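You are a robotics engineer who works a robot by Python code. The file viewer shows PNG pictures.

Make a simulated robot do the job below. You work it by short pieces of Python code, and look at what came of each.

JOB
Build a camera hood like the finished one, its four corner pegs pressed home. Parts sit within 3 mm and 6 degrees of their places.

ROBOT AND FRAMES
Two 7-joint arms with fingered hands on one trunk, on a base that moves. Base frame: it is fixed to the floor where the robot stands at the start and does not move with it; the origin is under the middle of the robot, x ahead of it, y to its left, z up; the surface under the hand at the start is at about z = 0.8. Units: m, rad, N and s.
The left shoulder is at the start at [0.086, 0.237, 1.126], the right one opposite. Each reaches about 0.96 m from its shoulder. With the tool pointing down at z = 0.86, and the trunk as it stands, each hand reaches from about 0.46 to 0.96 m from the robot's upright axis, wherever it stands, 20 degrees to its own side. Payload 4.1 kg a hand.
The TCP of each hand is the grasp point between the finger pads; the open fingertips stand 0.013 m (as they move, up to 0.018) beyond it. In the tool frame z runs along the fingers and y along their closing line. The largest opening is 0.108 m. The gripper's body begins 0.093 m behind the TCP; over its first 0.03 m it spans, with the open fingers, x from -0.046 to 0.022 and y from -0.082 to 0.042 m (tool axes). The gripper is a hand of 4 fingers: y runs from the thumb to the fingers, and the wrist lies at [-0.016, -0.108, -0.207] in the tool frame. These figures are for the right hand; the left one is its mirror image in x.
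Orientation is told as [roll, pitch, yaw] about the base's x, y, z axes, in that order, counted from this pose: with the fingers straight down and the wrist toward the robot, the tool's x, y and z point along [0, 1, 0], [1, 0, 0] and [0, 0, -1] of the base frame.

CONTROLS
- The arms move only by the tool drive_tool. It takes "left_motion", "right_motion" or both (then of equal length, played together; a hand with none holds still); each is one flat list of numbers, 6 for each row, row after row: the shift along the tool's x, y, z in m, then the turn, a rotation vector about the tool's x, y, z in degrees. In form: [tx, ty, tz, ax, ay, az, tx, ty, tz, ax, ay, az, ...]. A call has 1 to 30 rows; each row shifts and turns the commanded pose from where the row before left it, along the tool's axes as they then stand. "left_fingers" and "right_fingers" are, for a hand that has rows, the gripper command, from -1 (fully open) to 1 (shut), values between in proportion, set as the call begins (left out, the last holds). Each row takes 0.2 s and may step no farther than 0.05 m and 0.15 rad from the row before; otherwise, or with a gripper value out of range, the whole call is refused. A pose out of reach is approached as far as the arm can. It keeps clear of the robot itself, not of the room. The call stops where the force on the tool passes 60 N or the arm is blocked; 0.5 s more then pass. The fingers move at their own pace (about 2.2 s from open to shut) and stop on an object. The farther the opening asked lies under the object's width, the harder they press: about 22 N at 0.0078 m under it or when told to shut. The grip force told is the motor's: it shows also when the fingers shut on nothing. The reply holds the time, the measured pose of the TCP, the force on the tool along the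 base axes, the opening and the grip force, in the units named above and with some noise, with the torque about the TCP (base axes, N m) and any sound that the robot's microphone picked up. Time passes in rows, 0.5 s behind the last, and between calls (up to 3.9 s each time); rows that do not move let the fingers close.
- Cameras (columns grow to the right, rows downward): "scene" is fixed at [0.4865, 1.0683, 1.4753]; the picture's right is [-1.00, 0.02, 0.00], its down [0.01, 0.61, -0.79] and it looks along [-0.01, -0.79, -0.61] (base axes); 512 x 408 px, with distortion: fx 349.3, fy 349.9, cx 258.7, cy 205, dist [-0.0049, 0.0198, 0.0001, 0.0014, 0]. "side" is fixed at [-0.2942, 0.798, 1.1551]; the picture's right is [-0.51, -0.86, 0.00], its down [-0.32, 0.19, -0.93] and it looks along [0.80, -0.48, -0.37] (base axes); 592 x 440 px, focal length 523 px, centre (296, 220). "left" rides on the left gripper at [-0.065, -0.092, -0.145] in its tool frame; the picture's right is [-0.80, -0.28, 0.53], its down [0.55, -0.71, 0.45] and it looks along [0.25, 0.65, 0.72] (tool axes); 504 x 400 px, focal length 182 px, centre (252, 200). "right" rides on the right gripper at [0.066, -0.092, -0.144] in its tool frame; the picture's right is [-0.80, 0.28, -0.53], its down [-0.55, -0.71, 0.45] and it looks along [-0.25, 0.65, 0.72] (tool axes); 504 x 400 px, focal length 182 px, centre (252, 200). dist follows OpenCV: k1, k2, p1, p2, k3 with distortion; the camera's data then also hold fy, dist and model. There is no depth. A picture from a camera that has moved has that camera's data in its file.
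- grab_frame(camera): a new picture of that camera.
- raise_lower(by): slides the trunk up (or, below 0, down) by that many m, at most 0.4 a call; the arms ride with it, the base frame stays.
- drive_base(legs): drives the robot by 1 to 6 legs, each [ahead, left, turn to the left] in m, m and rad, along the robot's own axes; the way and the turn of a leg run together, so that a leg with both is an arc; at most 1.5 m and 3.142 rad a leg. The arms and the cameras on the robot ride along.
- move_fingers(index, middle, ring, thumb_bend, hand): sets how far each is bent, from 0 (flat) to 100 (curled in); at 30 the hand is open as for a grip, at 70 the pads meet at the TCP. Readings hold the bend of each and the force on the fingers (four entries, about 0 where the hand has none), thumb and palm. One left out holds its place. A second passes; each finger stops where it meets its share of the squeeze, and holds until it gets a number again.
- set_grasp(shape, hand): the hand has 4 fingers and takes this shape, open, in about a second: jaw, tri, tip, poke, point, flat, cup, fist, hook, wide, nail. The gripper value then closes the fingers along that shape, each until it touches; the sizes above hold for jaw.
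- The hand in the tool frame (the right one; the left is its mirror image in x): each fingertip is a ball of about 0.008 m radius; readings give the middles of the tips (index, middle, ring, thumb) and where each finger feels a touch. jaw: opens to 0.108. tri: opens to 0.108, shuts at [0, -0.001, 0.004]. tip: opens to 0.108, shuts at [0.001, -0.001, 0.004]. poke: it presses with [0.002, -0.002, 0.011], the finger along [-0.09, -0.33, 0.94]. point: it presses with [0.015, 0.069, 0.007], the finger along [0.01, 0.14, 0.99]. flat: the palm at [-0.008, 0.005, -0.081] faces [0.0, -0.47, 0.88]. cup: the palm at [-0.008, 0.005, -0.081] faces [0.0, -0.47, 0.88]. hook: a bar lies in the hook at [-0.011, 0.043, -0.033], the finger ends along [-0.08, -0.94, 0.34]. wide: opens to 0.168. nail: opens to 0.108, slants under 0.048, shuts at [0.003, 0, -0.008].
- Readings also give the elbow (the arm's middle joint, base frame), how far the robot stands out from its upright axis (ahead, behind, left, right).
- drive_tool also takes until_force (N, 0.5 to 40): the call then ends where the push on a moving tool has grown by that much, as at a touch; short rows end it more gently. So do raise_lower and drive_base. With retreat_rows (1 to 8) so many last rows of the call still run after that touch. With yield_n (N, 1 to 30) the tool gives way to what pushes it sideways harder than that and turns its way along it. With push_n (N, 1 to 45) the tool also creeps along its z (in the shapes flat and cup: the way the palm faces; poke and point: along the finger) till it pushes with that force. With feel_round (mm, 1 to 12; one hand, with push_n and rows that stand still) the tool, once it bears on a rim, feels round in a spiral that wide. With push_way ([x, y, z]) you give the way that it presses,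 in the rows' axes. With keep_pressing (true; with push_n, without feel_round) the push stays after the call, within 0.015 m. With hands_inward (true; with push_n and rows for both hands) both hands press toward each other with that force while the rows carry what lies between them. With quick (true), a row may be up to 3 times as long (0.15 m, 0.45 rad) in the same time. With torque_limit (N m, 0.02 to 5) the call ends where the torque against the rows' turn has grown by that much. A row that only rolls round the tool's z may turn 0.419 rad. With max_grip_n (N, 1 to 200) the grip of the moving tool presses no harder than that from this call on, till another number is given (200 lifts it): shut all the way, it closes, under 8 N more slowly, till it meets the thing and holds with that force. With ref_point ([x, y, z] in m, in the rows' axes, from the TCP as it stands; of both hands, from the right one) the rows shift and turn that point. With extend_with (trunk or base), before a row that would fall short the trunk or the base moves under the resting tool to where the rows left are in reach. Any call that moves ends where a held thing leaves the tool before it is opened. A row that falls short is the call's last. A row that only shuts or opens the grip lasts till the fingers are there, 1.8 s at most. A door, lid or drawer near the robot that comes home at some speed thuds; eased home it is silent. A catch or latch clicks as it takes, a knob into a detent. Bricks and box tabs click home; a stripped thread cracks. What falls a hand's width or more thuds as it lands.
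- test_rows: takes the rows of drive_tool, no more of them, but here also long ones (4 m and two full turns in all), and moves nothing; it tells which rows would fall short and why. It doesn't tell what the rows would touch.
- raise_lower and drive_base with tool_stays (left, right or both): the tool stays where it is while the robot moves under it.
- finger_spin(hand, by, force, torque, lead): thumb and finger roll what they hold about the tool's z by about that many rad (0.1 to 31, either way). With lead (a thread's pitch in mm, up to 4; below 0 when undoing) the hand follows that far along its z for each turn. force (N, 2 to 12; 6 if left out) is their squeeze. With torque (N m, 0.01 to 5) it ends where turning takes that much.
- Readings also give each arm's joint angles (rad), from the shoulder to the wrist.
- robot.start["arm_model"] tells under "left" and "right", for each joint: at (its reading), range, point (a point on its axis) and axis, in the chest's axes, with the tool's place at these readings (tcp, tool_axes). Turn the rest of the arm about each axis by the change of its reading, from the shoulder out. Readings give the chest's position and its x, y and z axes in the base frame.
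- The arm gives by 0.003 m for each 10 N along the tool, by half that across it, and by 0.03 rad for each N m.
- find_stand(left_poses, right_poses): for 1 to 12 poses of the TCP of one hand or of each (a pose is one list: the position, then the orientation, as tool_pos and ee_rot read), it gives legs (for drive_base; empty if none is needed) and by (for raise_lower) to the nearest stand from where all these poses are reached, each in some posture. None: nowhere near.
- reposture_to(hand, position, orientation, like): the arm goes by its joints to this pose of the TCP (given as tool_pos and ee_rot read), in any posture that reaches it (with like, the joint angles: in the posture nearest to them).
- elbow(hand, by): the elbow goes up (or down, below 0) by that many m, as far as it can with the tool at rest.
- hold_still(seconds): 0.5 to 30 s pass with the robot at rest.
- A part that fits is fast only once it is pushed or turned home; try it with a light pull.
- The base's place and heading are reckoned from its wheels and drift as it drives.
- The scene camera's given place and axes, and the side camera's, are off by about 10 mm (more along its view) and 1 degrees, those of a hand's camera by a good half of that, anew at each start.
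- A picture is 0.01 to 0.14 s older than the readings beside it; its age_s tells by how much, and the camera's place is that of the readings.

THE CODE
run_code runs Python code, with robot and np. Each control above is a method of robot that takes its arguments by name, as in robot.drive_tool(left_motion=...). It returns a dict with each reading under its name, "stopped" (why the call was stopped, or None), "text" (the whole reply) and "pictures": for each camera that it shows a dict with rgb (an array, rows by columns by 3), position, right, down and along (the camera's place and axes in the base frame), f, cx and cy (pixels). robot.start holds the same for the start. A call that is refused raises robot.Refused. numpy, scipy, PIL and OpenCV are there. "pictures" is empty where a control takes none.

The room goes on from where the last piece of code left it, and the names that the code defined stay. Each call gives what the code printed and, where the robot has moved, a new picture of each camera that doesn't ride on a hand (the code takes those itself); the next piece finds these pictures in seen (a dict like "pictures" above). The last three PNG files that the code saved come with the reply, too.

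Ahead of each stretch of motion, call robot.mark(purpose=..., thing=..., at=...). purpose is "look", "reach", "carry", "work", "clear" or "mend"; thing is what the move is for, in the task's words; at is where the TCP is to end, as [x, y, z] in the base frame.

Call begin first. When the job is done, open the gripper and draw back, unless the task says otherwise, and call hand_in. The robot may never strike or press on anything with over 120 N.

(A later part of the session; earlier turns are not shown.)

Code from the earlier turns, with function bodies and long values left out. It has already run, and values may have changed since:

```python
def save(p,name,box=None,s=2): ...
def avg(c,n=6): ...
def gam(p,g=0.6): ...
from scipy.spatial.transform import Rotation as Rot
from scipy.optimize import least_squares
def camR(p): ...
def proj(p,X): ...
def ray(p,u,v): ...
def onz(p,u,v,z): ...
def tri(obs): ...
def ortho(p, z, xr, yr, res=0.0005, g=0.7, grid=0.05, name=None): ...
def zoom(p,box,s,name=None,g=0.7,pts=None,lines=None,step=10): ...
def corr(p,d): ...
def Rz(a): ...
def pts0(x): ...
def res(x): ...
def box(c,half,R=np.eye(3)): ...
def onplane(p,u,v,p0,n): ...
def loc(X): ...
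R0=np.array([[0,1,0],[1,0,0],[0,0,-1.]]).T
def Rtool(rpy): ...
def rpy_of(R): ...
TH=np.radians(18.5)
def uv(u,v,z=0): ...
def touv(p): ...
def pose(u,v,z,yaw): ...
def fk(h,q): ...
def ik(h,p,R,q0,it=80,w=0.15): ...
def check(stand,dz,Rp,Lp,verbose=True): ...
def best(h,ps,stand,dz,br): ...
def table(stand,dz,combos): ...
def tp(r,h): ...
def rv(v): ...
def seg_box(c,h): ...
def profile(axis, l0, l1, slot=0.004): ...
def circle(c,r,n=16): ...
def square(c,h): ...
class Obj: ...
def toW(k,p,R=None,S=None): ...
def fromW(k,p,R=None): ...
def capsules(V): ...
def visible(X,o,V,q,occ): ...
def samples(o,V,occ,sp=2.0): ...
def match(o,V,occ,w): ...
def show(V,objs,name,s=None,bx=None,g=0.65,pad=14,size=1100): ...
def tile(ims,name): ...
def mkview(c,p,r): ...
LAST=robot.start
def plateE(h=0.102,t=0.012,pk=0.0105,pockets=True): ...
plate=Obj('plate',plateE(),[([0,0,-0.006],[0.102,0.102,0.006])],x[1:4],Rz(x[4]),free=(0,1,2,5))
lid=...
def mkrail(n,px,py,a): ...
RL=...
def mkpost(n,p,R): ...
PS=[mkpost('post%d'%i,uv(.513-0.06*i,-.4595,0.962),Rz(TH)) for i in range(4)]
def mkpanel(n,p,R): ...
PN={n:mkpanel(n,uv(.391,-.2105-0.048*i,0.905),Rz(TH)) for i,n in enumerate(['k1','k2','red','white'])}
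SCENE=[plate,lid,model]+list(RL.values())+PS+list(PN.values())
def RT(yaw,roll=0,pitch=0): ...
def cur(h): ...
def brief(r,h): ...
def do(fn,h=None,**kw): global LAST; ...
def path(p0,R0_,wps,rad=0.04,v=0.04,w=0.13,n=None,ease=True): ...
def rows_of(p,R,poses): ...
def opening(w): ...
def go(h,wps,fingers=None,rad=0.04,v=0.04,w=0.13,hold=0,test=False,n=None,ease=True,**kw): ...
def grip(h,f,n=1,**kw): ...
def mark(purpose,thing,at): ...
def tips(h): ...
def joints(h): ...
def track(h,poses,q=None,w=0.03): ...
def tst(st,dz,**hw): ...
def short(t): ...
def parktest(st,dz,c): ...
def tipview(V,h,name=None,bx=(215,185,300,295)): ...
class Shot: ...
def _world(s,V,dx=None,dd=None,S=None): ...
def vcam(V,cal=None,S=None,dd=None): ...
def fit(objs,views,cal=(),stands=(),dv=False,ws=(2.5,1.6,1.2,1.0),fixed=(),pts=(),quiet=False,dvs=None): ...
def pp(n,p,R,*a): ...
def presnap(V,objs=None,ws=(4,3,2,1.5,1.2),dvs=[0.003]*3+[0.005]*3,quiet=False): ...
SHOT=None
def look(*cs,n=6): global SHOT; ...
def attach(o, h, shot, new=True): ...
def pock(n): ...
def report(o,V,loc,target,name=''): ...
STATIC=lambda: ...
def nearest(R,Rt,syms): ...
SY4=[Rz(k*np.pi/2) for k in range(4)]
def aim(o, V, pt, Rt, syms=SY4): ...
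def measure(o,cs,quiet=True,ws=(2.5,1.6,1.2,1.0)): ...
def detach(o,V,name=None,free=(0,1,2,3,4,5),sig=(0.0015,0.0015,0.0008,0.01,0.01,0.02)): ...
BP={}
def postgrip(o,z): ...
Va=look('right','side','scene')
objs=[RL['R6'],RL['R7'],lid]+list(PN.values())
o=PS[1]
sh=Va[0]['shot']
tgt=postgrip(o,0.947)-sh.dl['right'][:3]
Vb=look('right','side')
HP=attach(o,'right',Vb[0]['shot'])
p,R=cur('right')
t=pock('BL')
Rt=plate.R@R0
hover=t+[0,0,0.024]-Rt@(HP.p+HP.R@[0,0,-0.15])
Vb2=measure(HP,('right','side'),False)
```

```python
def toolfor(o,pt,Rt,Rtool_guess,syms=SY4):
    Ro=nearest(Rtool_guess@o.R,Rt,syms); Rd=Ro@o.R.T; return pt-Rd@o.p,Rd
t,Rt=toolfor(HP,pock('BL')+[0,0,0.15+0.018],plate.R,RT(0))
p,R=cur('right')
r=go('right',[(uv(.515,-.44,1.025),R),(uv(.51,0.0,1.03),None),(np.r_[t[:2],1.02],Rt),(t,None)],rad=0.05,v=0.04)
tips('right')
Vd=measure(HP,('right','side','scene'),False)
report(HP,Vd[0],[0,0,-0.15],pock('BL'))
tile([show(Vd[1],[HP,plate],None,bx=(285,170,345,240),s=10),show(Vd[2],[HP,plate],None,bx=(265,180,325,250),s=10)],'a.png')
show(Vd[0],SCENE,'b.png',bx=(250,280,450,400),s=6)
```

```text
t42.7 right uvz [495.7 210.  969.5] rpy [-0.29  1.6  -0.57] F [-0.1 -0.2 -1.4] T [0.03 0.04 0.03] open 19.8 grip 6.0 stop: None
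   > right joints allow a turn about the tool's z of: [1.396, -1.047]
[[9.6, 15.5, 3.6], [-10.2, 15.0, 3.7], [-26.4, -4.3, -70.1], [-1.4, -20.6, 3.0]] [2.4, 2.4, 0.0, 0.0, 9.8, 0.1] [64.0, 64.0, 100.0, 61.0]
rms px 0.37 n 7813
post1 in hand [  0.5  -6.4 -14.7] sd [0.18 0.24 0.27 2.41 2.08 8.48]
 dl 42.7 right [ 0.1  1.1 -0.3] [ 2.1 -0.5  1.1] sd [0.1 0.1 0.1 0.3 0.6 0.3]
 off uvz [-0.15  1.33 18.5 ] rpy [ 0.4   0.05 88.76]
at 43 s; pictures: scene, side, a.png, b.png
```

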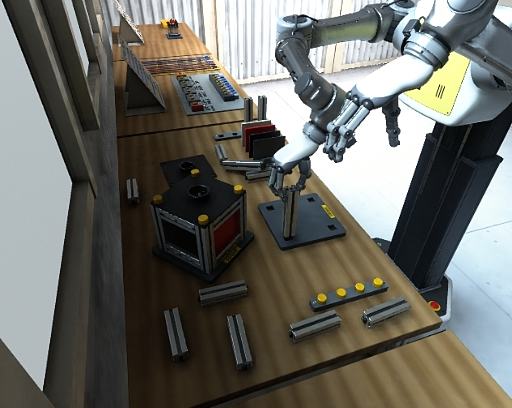

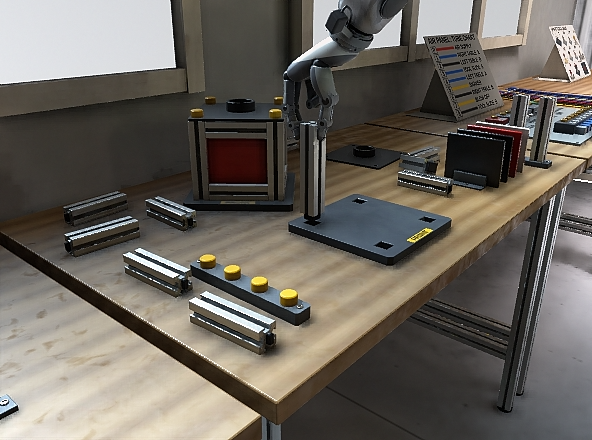

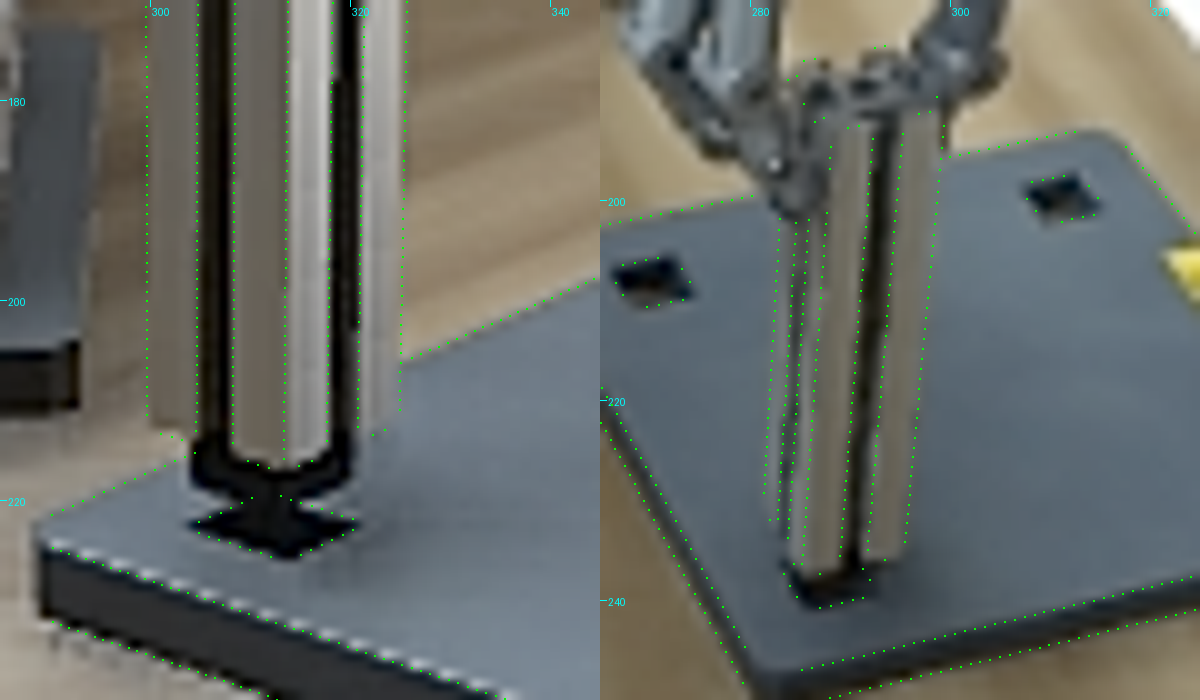

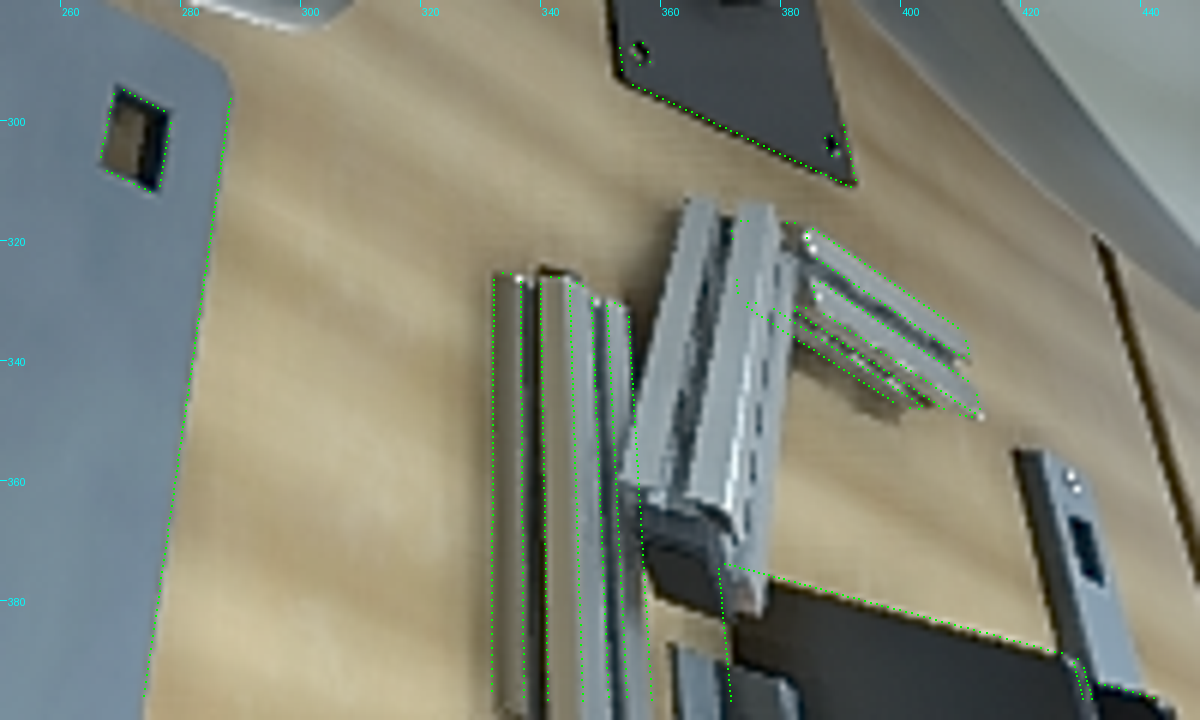

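```python
w1=aim(HP,Vd[0],pock('BL')+[0,0,0.15+0.013],plate.R); w2=(w1[0]-[0,0,0.0155],w1[1])
r=go('right',[w1,w2],v=0.0035,rad=0.001,until_force=4)
Ve=measure(HP,('right','side','scene'))
report(HP,Ve[0],[0,0,-0.15],pock('BL'))
p,R=HP.world(Ve[0])
if abs((p+R@[0,0,-0.15]-pock('BL'))[2])<0.002:
    mark('clear','corner post',cur('right')[0]+[0,0,0.06])
    r=grip('right',opening(0.036)); tips('right'); print(LAST.get('right_touch'))
    Vf=look('right','side','scene'); SHOT.dl['right']=Ve[0]['shot'].dl['right'].copy()
    show(Vf[0],[HP],'a.png',pad=30); show(Vf[1],[HP],'b.png',pad=30)
```

```text
t45.0 right uvz [494.4 210.4 948.6] rpy [-0.17  1.2   0.97] F [ 0.2 -0.2  2.9] T [-0.03  0.    0.01] open 20.2 grip 6.1 stop: None
   > right joints allow a turn about the tool's z of: [1.396, -1.047]
 off uvz [ 0.5   0.26 -0.51] rpy [-0.14  0.34 91.05]
t47.4 right uvz [495.  209.5 949.4] rpy [-0.17  1.26  1.09] F [ 0.1 -0.4 -0.7] T [-0.01 -0.01  0.  ] open 35.1 grip 0.1 stop: None
   > right joints allow a turn about the tool's z of: [1.396, -1.047]
[[10.1, 25.9, 3.9], [-9.2, 26.0, 4.1], [-28.1, -7.8, -60.1], [-1.7, -26.5, 3.3]] [0.0, 0.1, 0.1, 0.1, 0.2, 0.0] [57.0, 56.0, 95.0, 57.0]
None
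at 47 s; pictures: scene, side, a.png, b.png
```

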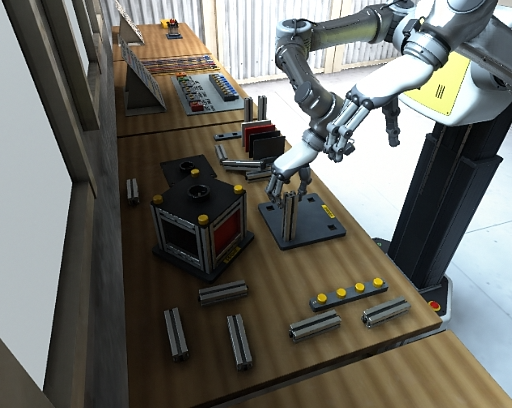

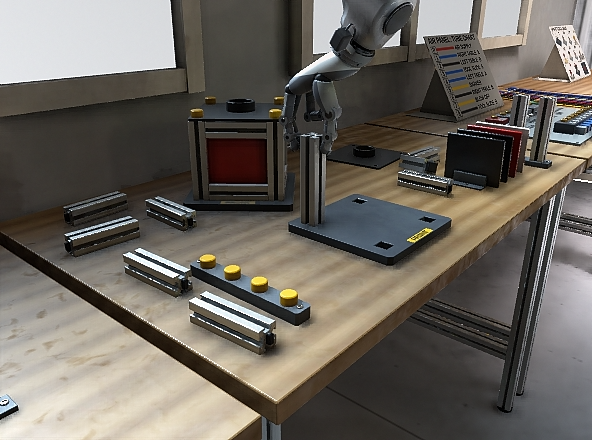

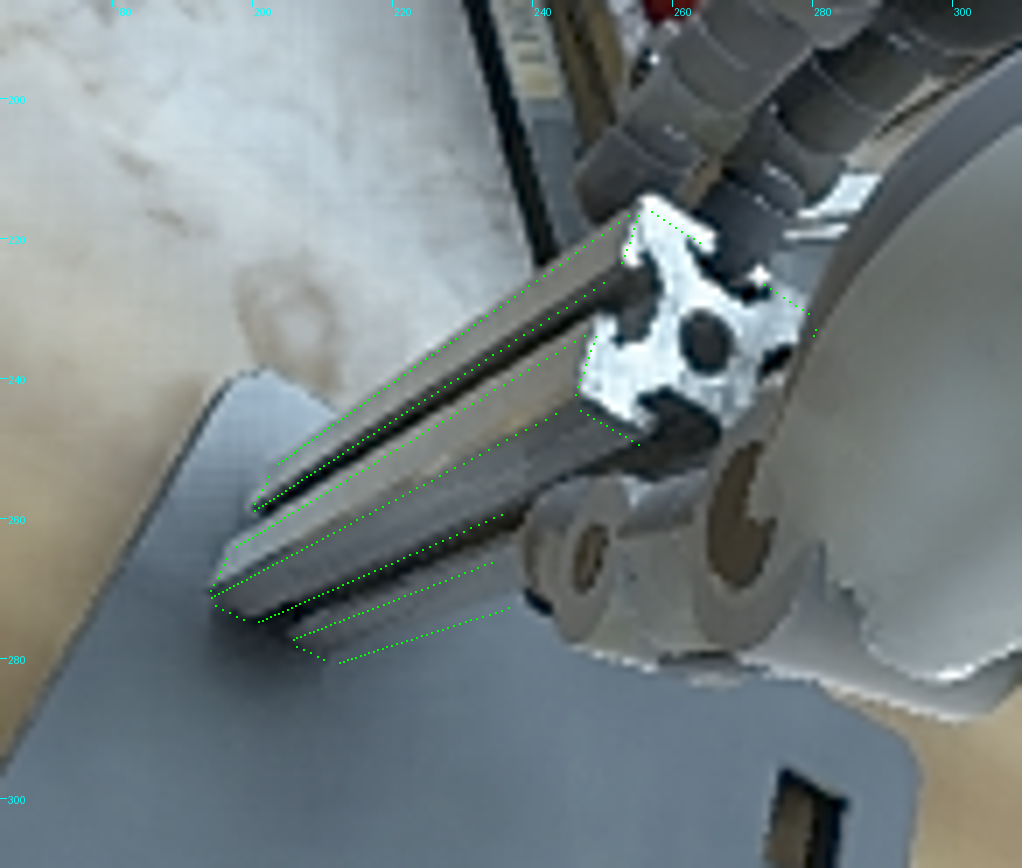

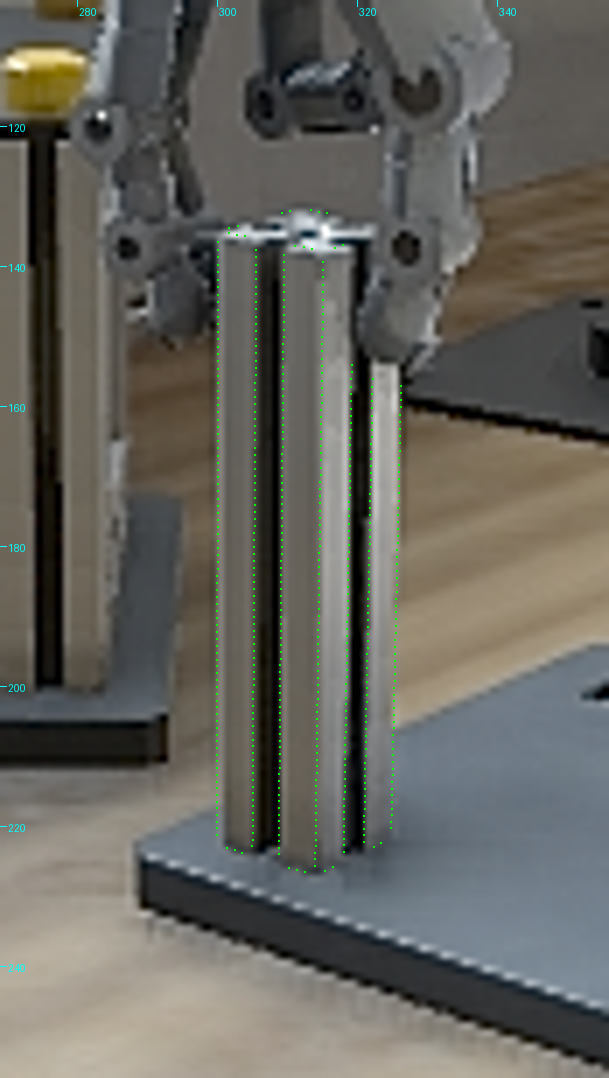

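```python
BP['BL']=detach(HP,Ve[0],'BL'); o=BP['BL']; o.p=pock('BL')+[0,0,0.15]; o.R=plate.R.copy(); o.prior=(o.p.copy(),plate.R.copy())
for V in Vf: V['objs']=list(SCENE)
fit([o],Vf,dv=True,fixed=[x for x in SCENE if x is not o])
qr,qs,qc=[vcam(V) for V in Vd]
A=tri([(qr,371.5,313.5),(qc,222.3,161.4),(qs,402,154.4)]);B=tri([(qr,362.2,362.2),(qc,263,162.5),(qs,427,160.5)])
print(A,touv(A[0]),B,touv(B[0]),np.linalg.norm(A[0]-B[0]))
zoom(qr,(320,300,420,400),11,'a.png')
zoom(qs,(390,140,460,200),14,'b.png')
zoom(qc,(210,145,285,190),15,'c.png')
```

```text
rms px 0.36 n 7706
BL      uvz [489.4 210.9 965.6] rpy [-0.16  0.14  0.23] sd [0.26 0.18 0.28 1.81 2.58 7.7 ]
 dl 47.4 right [-0.4 -0.  -0.6] [ 1.2 -0.8 -1.2] sd [0.1 0.1 0.1 0.3 0.6 0.3]
(array([ 0.6072, -0.0232,  0.8305]), [array([4.9, 0.7]), array([0.7, 1.3]), array([-1.1,  1.9])]) [ 0.5685 -0.2146  0.8305] (array([0.4644, 0.0402, 0.8635]), [array([5.1, 5.1]), array([-0.3,  1.8]), array([-1.7,  0. ])]) [ 0.4531 -0.1092  0.8635] 0.15971216757885096
at 47 s; pictures: a.png, b.png, c.png
```

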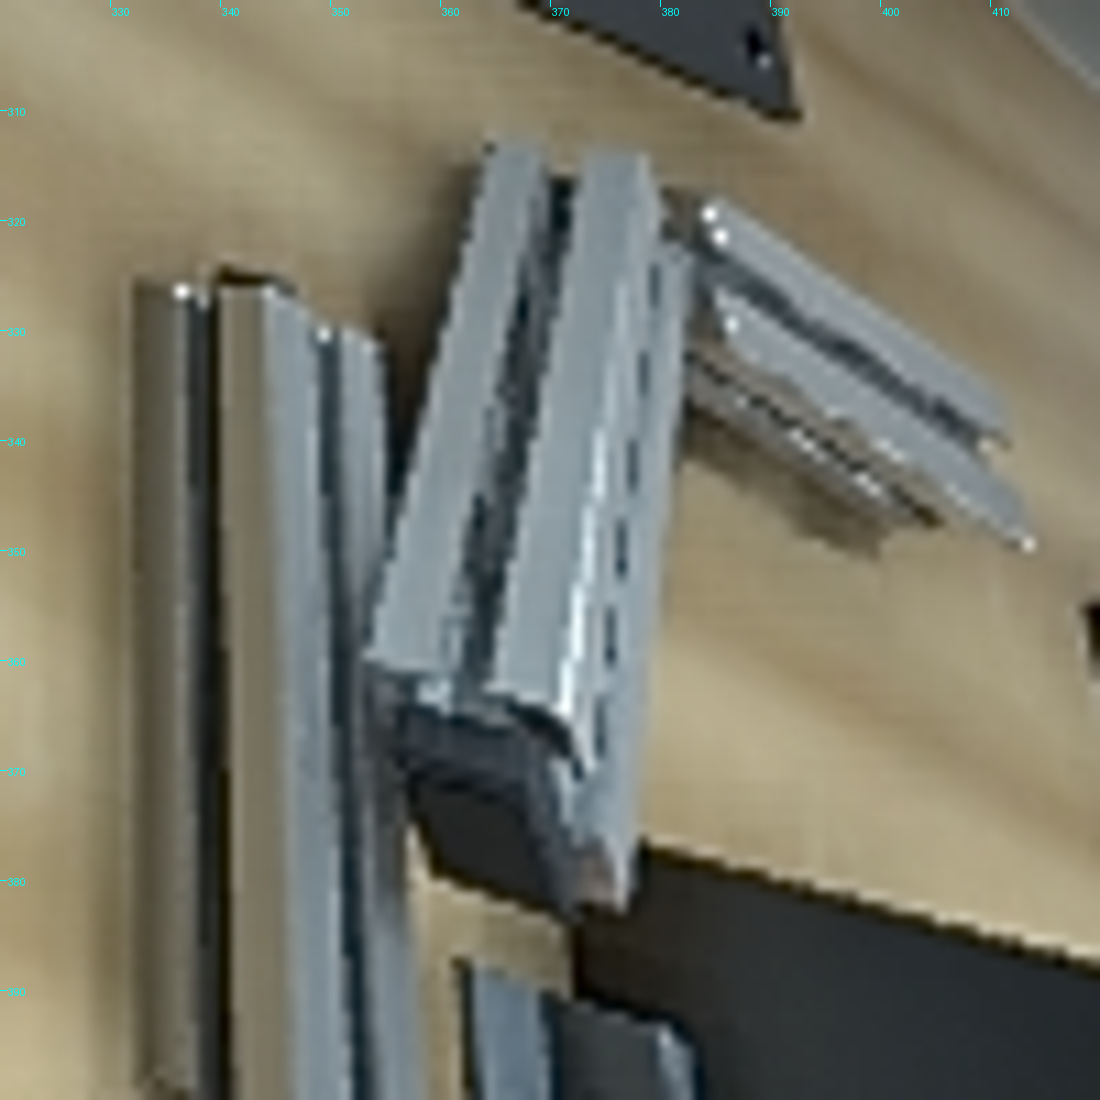

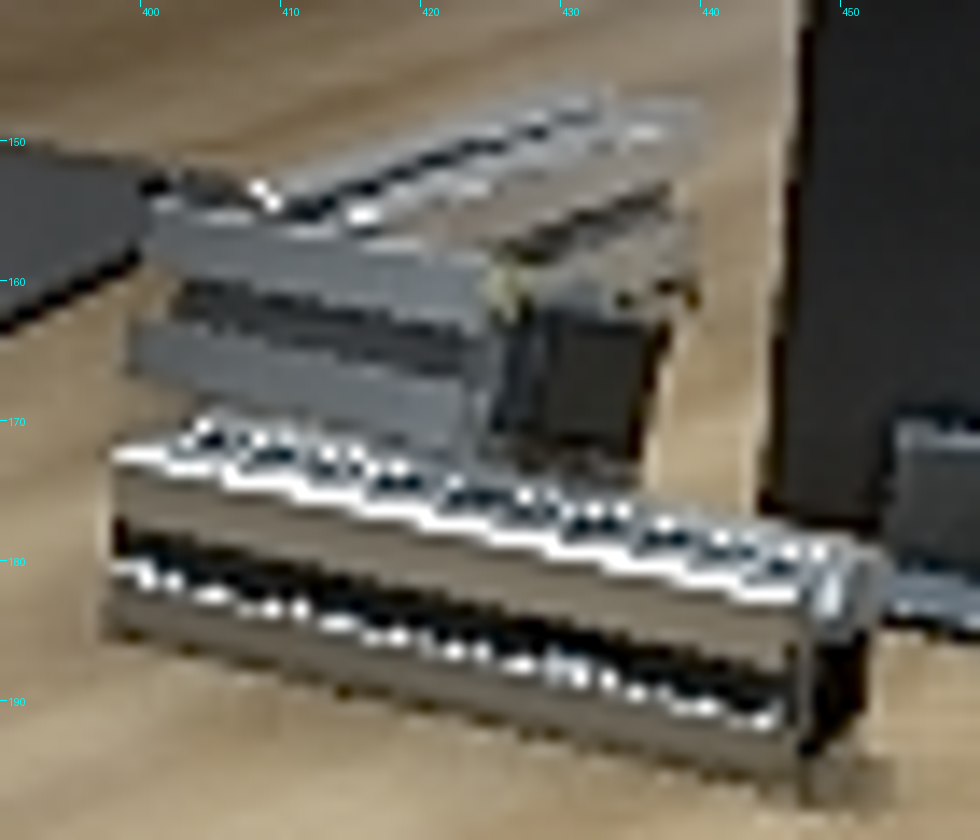

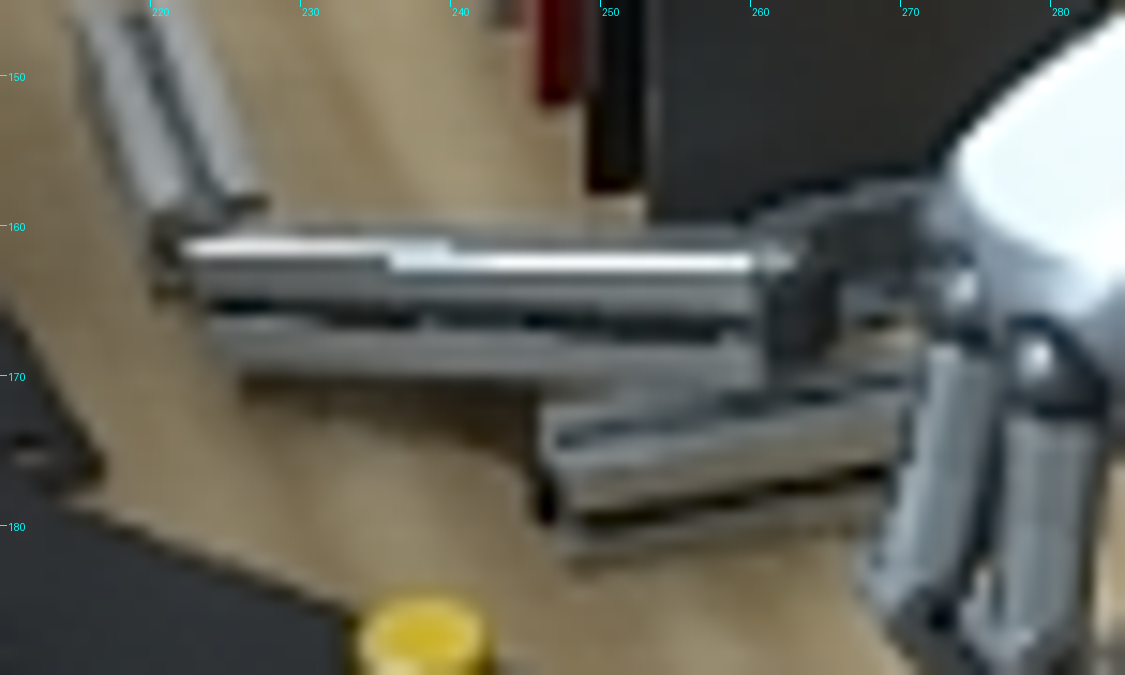

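```python
H=0.0143
ob=[(qr,(H,H,0),(378.5,313.8)),(qr,(H,H,-.15),(371.3,364.3)),(qc,(H,H,0),(222.3,161.4)),(qc,(H,H,-.15),(260.5,162.4)),(qs,(H,H,0),(401,154.4)),(qs,(H,H,-.15),(425.5,159)),
 (qr,(-H,H,0),(364.3,313.2)),(qr,(-H,H,-.15),(353.2,359.7)),(qc,(-H,H,0),(225.5,169.8)),(qc,(-H,H,-.15),(260.5,170.5)),(qs,(-H,H,0),(399,166.5)),(qs,(-H,H,-.15),(423,172.5)),
 (qr,(H,-H,0),(383.5,323)),(qr,(H,-H,-.15),(377,382.5))]
z=(A[0]-B[0]);z/=np.linalg.norm(z); xx=np.array([0,0,1.]);xx-=z*(xx@z);xx/=np.linalg.norm(xx); Ri=np.c_[xx,np.cross(z,xx),z]
f=lambda x:np.concatenate([proj(q,(x[:3]+rv(x[3:])@Ri@np.array(l))[None])[0]-uv_ for q,l,uv_ in ob])
S=least_squares(f,np.r_[A[0],0,0,0]); print(np.round(S.fun,1))
FP=mkpost('fallen',S.x[:3],rv(S.x[3:])@Ri); FP.free=[0,1,2,3,4,5]; FP.B.append((np.array([0,0,-0.155]),np.array([.01,.01,.005]))); SCENE.append(FP)
VV=Vd+Ve+Vf+Va
for V in VV: V['objs']=V['objs']+[FP]
fit([FP,RL['R6']],VV,ws=(1.5,1.2,1.0))
print('top',touv(FP.p),'foot',touv(FP.p+FP.R@[0,0,-.15]),'axes',(Rz(-TH)@FP.R).T)
show(Vd[0],[FP,RL['R6']],'a.png');show(Vd[1],[FP,RL['R6']],'b.png');show(Vd[2],[FP,RL['R6']],'c.png')
```

```text
[ -2.3   6.3  -4.1  10.8   3.3   1.5   2.9   2.1   5.    4.6   6.9   6.3   1.9  -4.3   0.8  -1.6  -2.8  -1.4   0.5  -0.1  -4.2  -3.7  -3.3  -2.8   3.4  -7.2
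   4.6 -10.6]
rms px 0.49 n 3045
fallen  uvz [ 572.3 -208.6  833.7] rpy [-100.7   -14.19 -126.75] sd [0.38 0.47 0.3  9.22 4.1  3.75]
R6      uvz [ 454.3 -117.2  813.5] rpy [0.  0.  0.5] sd [0.24 0.26 0.17 4.09]
top [ 0.5723 -0.2086  0.8337] foot [ 0.4583 -0.1149  0.8607] axes [[-0.5801 -0.7768  0.2452]
 [-0.293  -0.0819 -0.9526]
 [ 0.76   -0.6244 -0.1801]]
at 47 s; pictures: a.png, b.png, c.png
```

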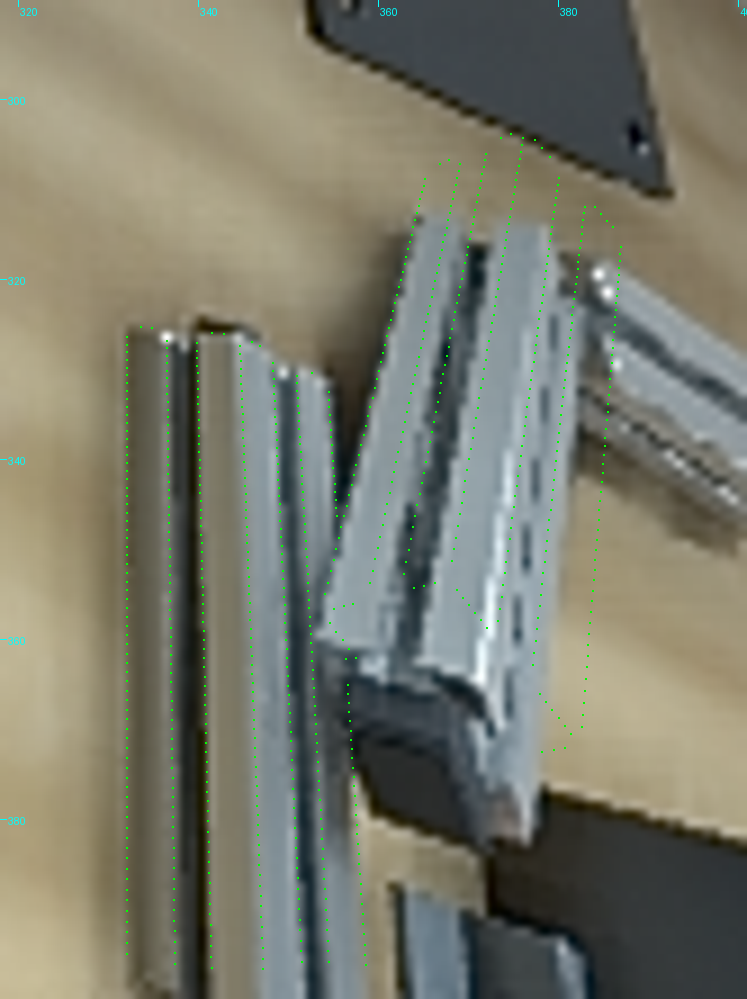

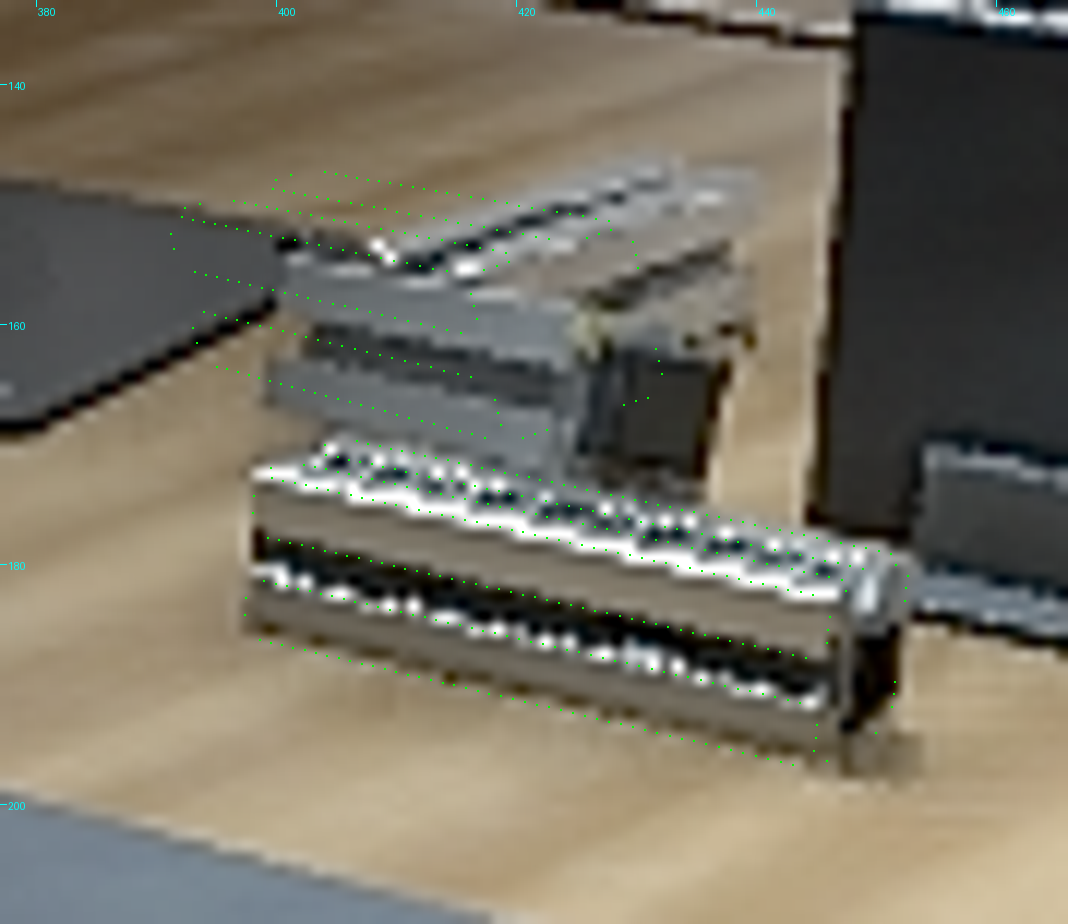

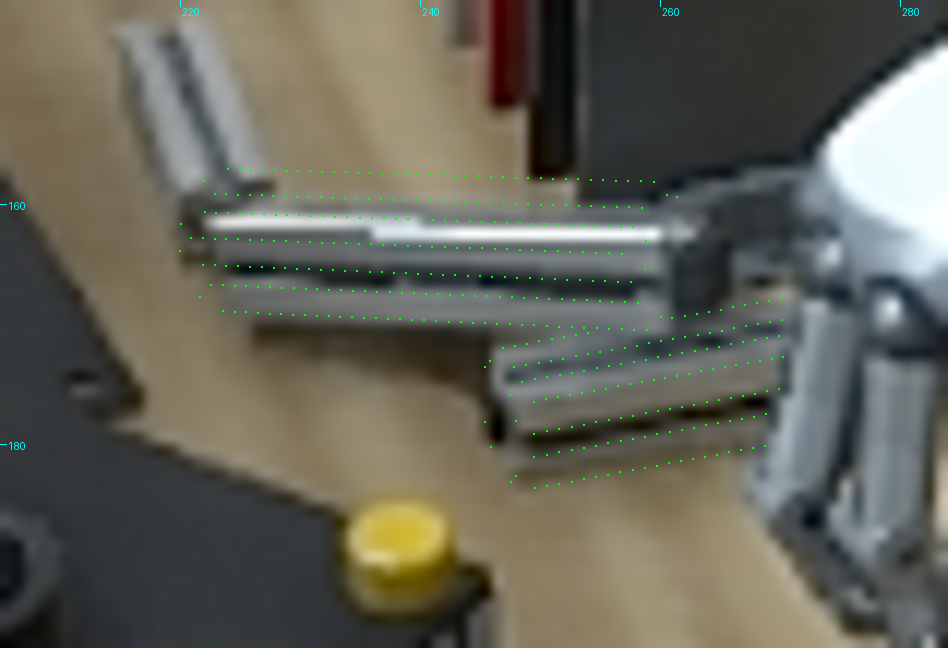

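```python
ob=[(q,(l[1],l[0],l[2]),u_) for q,l,u_ in ob]
S=min([least_squares(f,np.r_[A[0],z*a]) for a in(0,1,2,-1,-2)],key=lambda s:s.cost); print(np.round(S.fun,1))
FP.p=S.x[:3];FP.R=rv(S.x[3:])@Ri
fit([FP,RL['R6']],VV,ws=(1.5,1.2,1.0))
print('top',touv(FP.p),'foot',touv(FP.p+FP.R@[0,0,-.15]),'axes',(Rz(-TH)@FP.R).T)
tile([show(Vd[0],[FP,RL['R6']],None,size=800),show(Vd[1],[FP,RL['R6']],None,size=800)],'a.png');show(Vd[2],[FP,RL['R6']],'c.png')
```

```text
[-0.3 -0.5 -0.4  0.3  0.   0.4 -0.4  0.6 -0.6  0.  -0.5 -0.2  0.6 -0.7  0.2  1.1 -2.  -0.5  0.4  0.3 -0.6  0.1 -0.4  0.  -0.5  2.7  0.5 -0.4]
rms px 0.41 n 3070
fallen  uvz [ 559.4 -222.5  817.4] rpy [101.76 -11.3   46.41] sd [0.31 0.34 0.21 5.49 2.86 2.47]
R6      uvz [ 454.3 -117.2  813.5] rpy [0.   0.   0.47] sd [0.24 0.26 0.17 4.02]
top [ 0.5594 -0.2225  0.8174] foot [ 0.4489 -0.1256  0.8474] axes [[ 0.6761  0.7102  0.196 ]
 [ 0.0154 -0.2795  0.96  ]
 [ 0.7366 -0.6461 -0.1999]]
at 47 s; pictures: a.png, c.png
```

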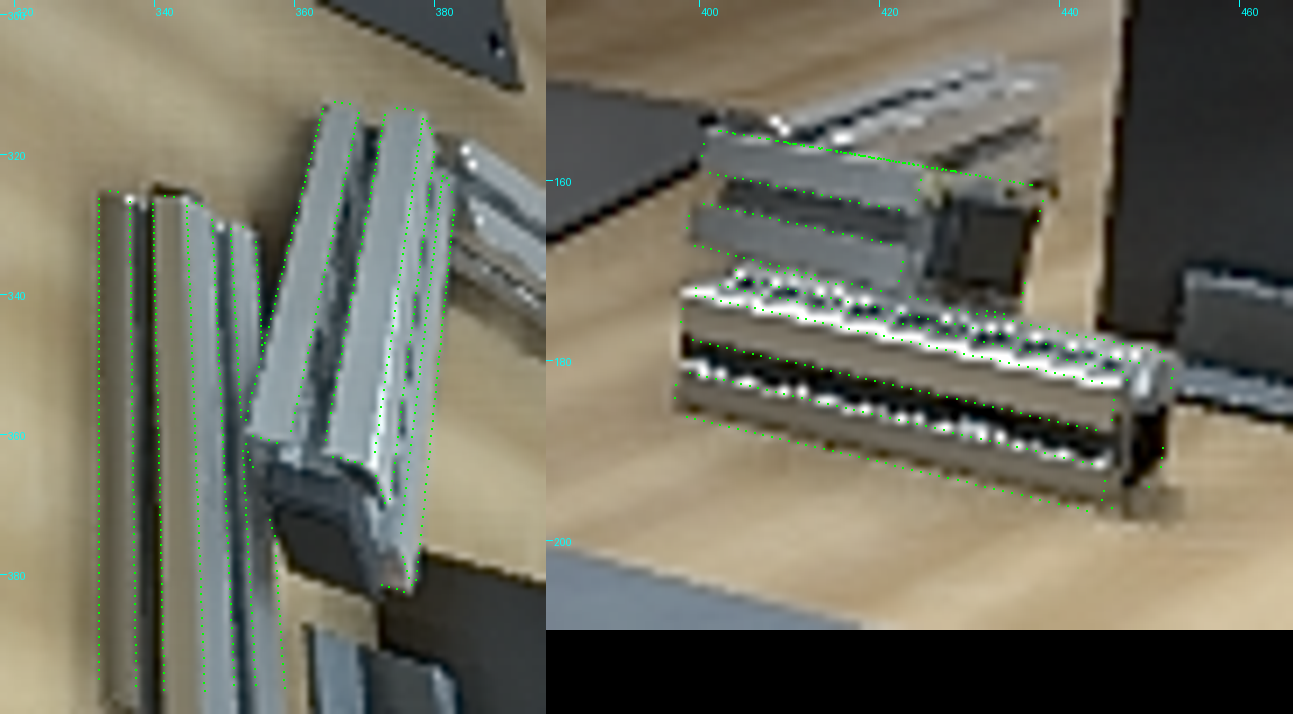

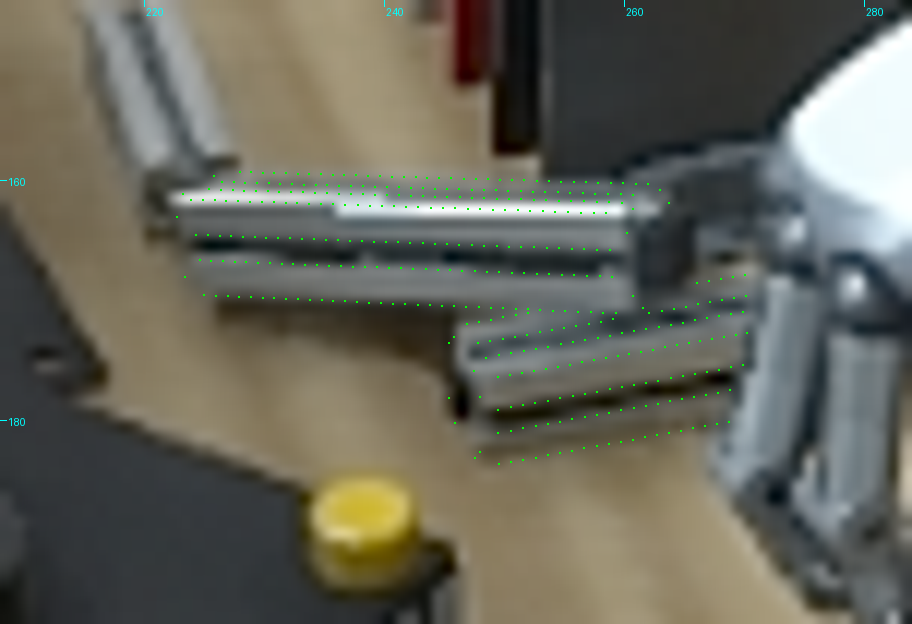

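```python
xp,yp,zp=FP.R.T
Rg=np.c_[zp,np.cross(-yp,zp),-yp]
tg=FP.p-0.036*zp+0.0092*yp-Rg@[0,-0.002,0.0035]
Rpl=plate.R@np.c_[[0,0,1.],[1,0,0],[0,1,0]]
tpl=pock('FL')+[0,0,0.15-0.036+0.02]-Rpl@[0,-0.002,0.0127]
print(touv(tg),touv(tpl),np.degrees(Rot.from_matrix(Rpl@Rg.T).magnitude()),touv(Rot.from_matrix(Rpl@Rg.T).as_rotvec()))
p,R=cur('right')
W1=[(p+uv(-.003,0,0.06),R),(tg-0.15*Rg[:,2],Rg),(tg-0.04*Rg[:,2],None)]
W2=[(tg,Rg),(tg+[0,0,0.03]-0.03*Rg[:,2],Rg),(uv(.53,-.15,1.0),Rg),(uv(.36,.05,1.02),None),(tpl+[0,0,0.04],Rpl),(tpl,Rpl)]
P1=path(p,R,W1);P2=path(*P1[-1],W2)
q=None
for i,ps in enumerate(P1+P2):
    q,e,m,el,wr=track('right',[ps],q)
    if i%2==0 or i==len(P1+P2)-1: print(i,np.round(touv(ps[0]),3),'e %.3f m %.2f'%(e,m),np.round(q,2),'elb',np.round(touv(el),2),'wr',np.round(touv(wr),2))
allp=(P1+P2); sub=allp[1::2]+[allp[-1]]
print(len(P1),len(P2),robot.test_rows(right_motion=rows_of(p,R,sub))['text'])
```

```text
[ 0.5317 -0.2043  0.8364] [0.3511 0.1969 0.9495] 143.10868676675918 [ 0.6548 -1.9314  1.442 ]
0 [0.494 0.209 0.965] e 0.000 m 0.64 [ 1.55  0.25 -1.39  1.35 -2.21  1.37 -1.65] elb [ 0.36 -0.13  1.25] wr [0.39 0.19 1.17]
2 [0.494 0.185 1.006] e 0.000 m 0.55 [ 1.59  0.32 -1.36  1.4  -2.14  1.46 -1.58] elb [ 0.36 -0.15  1.28] wr [0.39 0.18 1.22]
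4 [0.499 0.137 1.005] e 0.000 m 0.43 [ 1.58  0.38 -1.36  1.43 -2.09  1.57 -1.4 ] elb [ 0.36 -0.17  1.28] wr [0.41 0.15 1.22]
6 [0.503 0.087 1.002] e 0.000 m 0.34 [ 1.55  0.44 -1.36  1.43 -2.03  1.66 -1.24] elb [ 0.36 -0.2   1.28] wr [0.42 0.12 1.22]
8 [0.508 0.037 0.998] e 0.000 m 0.27 [ 1.52  0.51 -1.37  1.42 -1.97  1.73 -1.09] elb [ 0.36 -0.23  1.28] wr [0.45 0.09 1.22]
10 [ 0.512 -0.012  0.995] e 0.000 m 0.22 [ 1.49  0.59 -1.37  1.39 -1.89  1.79 -0.96] elb [ 0.35 -0.26  1.27] wr [0.47 0.05 1.22]
12 [ 0.517 -0.062  0.992] e 0.000 m 0.18 [ 1.46  0.66 -1.37  1.35 -1.82  1.82 -0.84] elb [ 0.35 -0.29  1.27] wr [0.5  0.   1.22]
14 [ 0.522 -0.112  0.989] e 0.000 m 0.16 [ 1.43  0.73 -1.37  1.28 -1.73  1.85 -0.73] elb [ 0.34 -0.32  1.27] wr [ 0.53 -0.05  1.21]
16 [ 0.526 -0.162  0.986] e 0.000 m 0.14 [ 1.4   0.79 -1.38  1.2  -1.65  1.87 -0.63] elb [ 0.33 -0.34  1.26] wr [ 0.56 -0.11  1.21]
18 [ 0.531 -0.212  0.982] e 0.000 m 0.12 [ 1.37  0.85 -1.38  1.09 -1.57  1.88 -0.55] elb [ 0.32 -0.36  1.26] wr [ 0.58 -0.17  1.21]
20 [ 0.533 -0.236  0.947] e 0.000 m 0.16 [ 1.31  0.84 -1.4   0.99 -1.52  1.85 -0.49] elb [ 0.31 -0.37  1.24] wr [ 0.6  -0.21  1.17]
22 [ 0.532 -0.218  0.884] e 0.000 m 0.25 [ 1.25  0.76 -1.43  0.92 -1.54  1.76 -0.49] elb [ 0.32 -0.35  1.2 ] wr [ 0.6  -0.19  1.11]
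24 [ 0.532 -0.211  0.86 ] e 0.000 m 0.29 [ 1.23  0.72 -1.45  0.88 -1.54  1.72 -0.49] elb [ 0.32 -0.33  1.19] wr [ 0.6  -0.18  1.08]
26 [ 0.532 -0.202  0.911] e 0.000 m 0.22 [ 1.3   0.77 -1.44  0.96 -1.5   1.79 -0.44] elb [ 0.32 -0.34  1.22] wr [ 0.6  -0.17  1.13]
28 [ 0.529 -0.162  0.978] e 0.000 m 0.14 [ 1.4   0.76 -1.43  1.03 -1.43  1.87 -0.35] elb [ 0.33 -0.33  1.26] wr [ 0.59 -0.13  1.2 ]
30 [ 0.509 -0.126  1.002] e 0.000 m 0.25 [ 1.43  0.84 -1.41  1.3  -1.45  1.76 -0.24] elb [ 0.32 -0.35  1.28] wr [ 0.54 -0.1   1.23]
32 [ 0.482 -0.094  1.006] e 0.000 m 0.42 [ 1.42  0.91 -1.38  1.6  -1.56  1.58 -0.15] elb [ 0.31 -0.38  1.29] wr [ 0.46 -0.09  1.24]
34 [ 0.455 -0.062  1.009] e 0.000 m 0.57 [ 1.42  0.96 -1.37  1.86 -1.73  1.44 -0.05] elb [ 0.3  -0.39  1.29] wr [ 0.39 -0.08  1.23]
36 [ 0.428 -0.03   1.012] e 0.000 m 0.44 [ 1.41  0.97 -1.38  2.07 -1.94  1.35  0.07] elb [ 0.3  -0.39  1.29] wr [ 0.32 -0.07  1.22]
38 [0.4   0.003 1.015] e 0.000 m 0.26 [ 1.4   0.94 -1.39  2.26 -2.22  1.31  0.19] elb [ 0.3  -0.39  1.28] wr [ 0.27 -0.07  1.19]
40 [0.374 0.035 1.018] e 0.000 m 0.11 [ 1.35  0.89 -1.41  2.4  -2.53  1.34  0.26] elb [ 0.31 -0.38  1.26] wr [ 0.22 -0.07  1.16]
42 [0.36  0.072 1.015] e 0.001 m 0.00 [ 1.27  0.82 -1.46  2.46 -2.86  1.35  0.25] elb [ 0.31 -0.36  1.22] wr [ 0.2  -0.06  1.12]
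44 [0.356 0.113 1.007] e 0.076 m 0.00 [ 0.69  0.72 -1.01  2.41 -2.86  1.14 -0.37] elb [ 0.22 -0.39  1.05] wr [ 0.19 -0.06  1.08]
46 [0.354 0.155 0.998] e 0.001 m 0.00 [ 0.22  0.4  -0.63  2.18 -2.86  0.68 -1.25] elb [ 0.07 -0.31  0.9 ] wr [ 0.22 -0.03  1.02]
48 [0.352 0.187 0.982] e 0.000 m 0.03 [ 0.3   0.44 -0.77  1.98 -2.83  0.28 -1.34] elb [ 0.1  -0.32  0.92] wr [ 0.24 -0.02  0.97]
50 [0.351 0.197 0.95 ] e 0.000 m 0.03 [ 0.28  0.41 -0.8   1.88 -2.83  0.19 -1.39] elb [ 0.09 -0.31  0.91] wr [ 0.24 -0.01  0.93]
24 27 right hand would fall short: row 22 (row 22: joint 5 at its end (1 is at the shoulder); short by 0.016 m and 0.105 rad; another posture of the arm reaches the last pose; with extend_with the robot looks for a place from which the rows are in reach)
right fingertips at the last pose, as now bent (base frame): [[0.294, 0.307, 0.959], [0.294, 0.307, 0.94], [0.282, 0.236, 0.922], [0.244, 0.29, 0.947]]
at 47 s; pictures: scene, side
```

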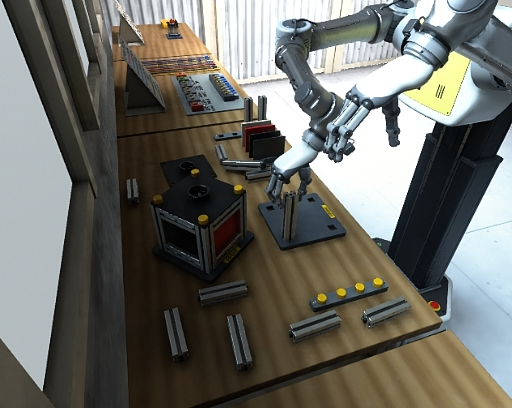

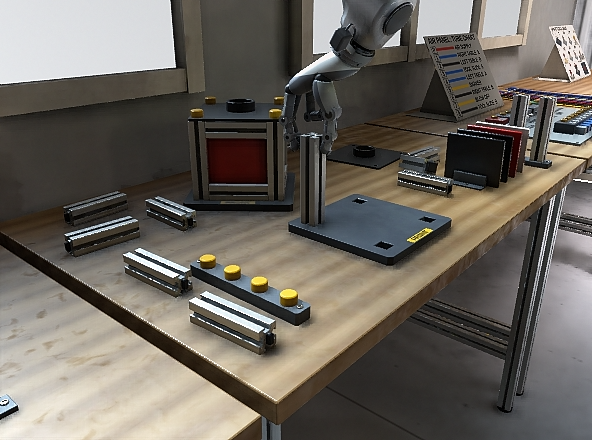

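```python
Rpl=plate.R@np.c_[[0,0,1.],[0,-1,0],[1,0,0]]
tpl=pock('BR')+[0,0,0.15-0.036+0.02]-Rpl@[0,-0.002,0.0127]
print(touv(tpl),np.degrees(Rot.from_matrix(Rpl@Rg.T).magnitude()))
W2=[(tg,Rg),(tg+[0,0,0.03]-0.03*Rg[:,2],Rg),(uv(.53,-.17,.97),Rg),(tpl+uv(0,0,0.06),Rpl),(tpl,Rpl)]
P2=path(*P1[-1],W2)
q=None
for i,ps in enumerate(P1+P2):
    q,e,m,el,wr=track('right',[ps],q)
    if i>=len(P1) and (i%2==0 or i==len(P1+P2)-1): print(i,np.round(touv(ps[0]),3),'e %.3f m %.2f'%(e,m),np.round(q,2),'elb',np.round(touv(el),2),'wr',np.round(touv(wr),2))
allp=(P1+P2); sub=allp[1::2]+[allp[-1]]
print(len(P1),len(P2),robot.test_rows(right_motion=rows_of(p,R,sub))['text'])
```

```text
[0.4769 0.0682 0.9495] 104.67810588467401
24 [ 0.532 -0.211  0.86 ] e 0.000 m 0.29 [ 1.23  0.72 -1.45  0.88 -1.54  1.72 -0.49] elb [ 0.32 -0.34  1.19] wr [ 0.6  -0.18  1.08]
26 [ 0.532 -0.204  0.908] e 0.000 m 0.23 [ 1.29  0.77 -1.45  0.96 -1.5   1.78 -0.45] elb [ 0.32 -0.34  1.22] wr [ 0.6  -0.17  1.13]
28 [ 0.528 -0.163  0.965] e 0.000 m 0.17 [ 1.38  0.77 -1.44  1.06 -1.45  1.84 -0.33] elb [ 0.33 -0.33  1.25] wr [ 0.59 -0.13  1.19]
30 [ 0.522 -0.134  0.976] e 0.000 m 0.27 [ 1.44  0.78 -1.48  1.31 -1.57  1.74 -0.09] elb [ 0.33 -0.33  1.27] wr [ 0.53 -0.08  1.2 ]
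32 [ 0.515 -0.102  0.981] e 0.000 m 0.31 [ 1.51  0.74 -1.53  1.49 -1.72  1.69  0.16] elb [ 0.34 -0.31  1.29] wr [ 0.47 -0.02  1.2 ]
34 [ 0.508 -0.07   0.987] e 0.000 m 0.30 [ 1.58  0.65 -1.61  1.62 -1.88  1.71  0.4 ] elb [ 0.35 -0.27  1.3 ] wr [0.41 0.03 1.18]
36 [ 0.5   -0.037  0.992] e 0.000 m 0.22 [ 1.63  0.51 -1.7   1.68 -2.02  1.78  0.61] elb [ 0.36 -0.22  1.31] wr [0.36 0.07 1.15]
38 [ 0.493 -0.005  0.997] e 0.000 m 0.12 [ 1.68  0.35 -1.8   1.68 -2.13  1.88  0.79] elb [ 0.36 -0.15  1.3 ] wr [0.32 0.11 1.11]
40 [0.486 0.027 1.003] e 0.000 m 0.02 [ 1.71  0.17 -1.91  1.62 -2.2   1.99  0.93] elb [ 0.35 -0.09  1.29] wr [0.29 0.14 1.06]
42 [0.48  0.054 1.001] e 0.000 m 0.00 [ 1.77 -0.05 -2.12  1.5  -2.16  2.01  1.08] elb [ 0.32 -0.01  1.28] wr [0.27 0.16 1.  ]
44 [0.477 0.068 0.959] e 0.000 m 0.02 [ 1.7  -0.18 -2.23  1.34 -2.17  1.99  1.11] elb [0.3  0.02 1.24] wr [0.27 0.18 0.94]
45 [0.477 0.068 0.95 ] e 0.000 m 0.03 [ 1.68 -0.2  -2.25  1.31 -2.17  1.98  1.11] elb [0.3  0.02 1.23] wr [0.27 0.18 0.93]
24 22 every row is in reach
right fingertips at the last pose, as now bent (base frame): [[0.443, 0.189, 0.96], [0.443, 0.189, 0.941], [0.371, 0.201, 0.923], [0.426, 0.239, 0.948]]
at 47 s; pictures: scene, side
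```

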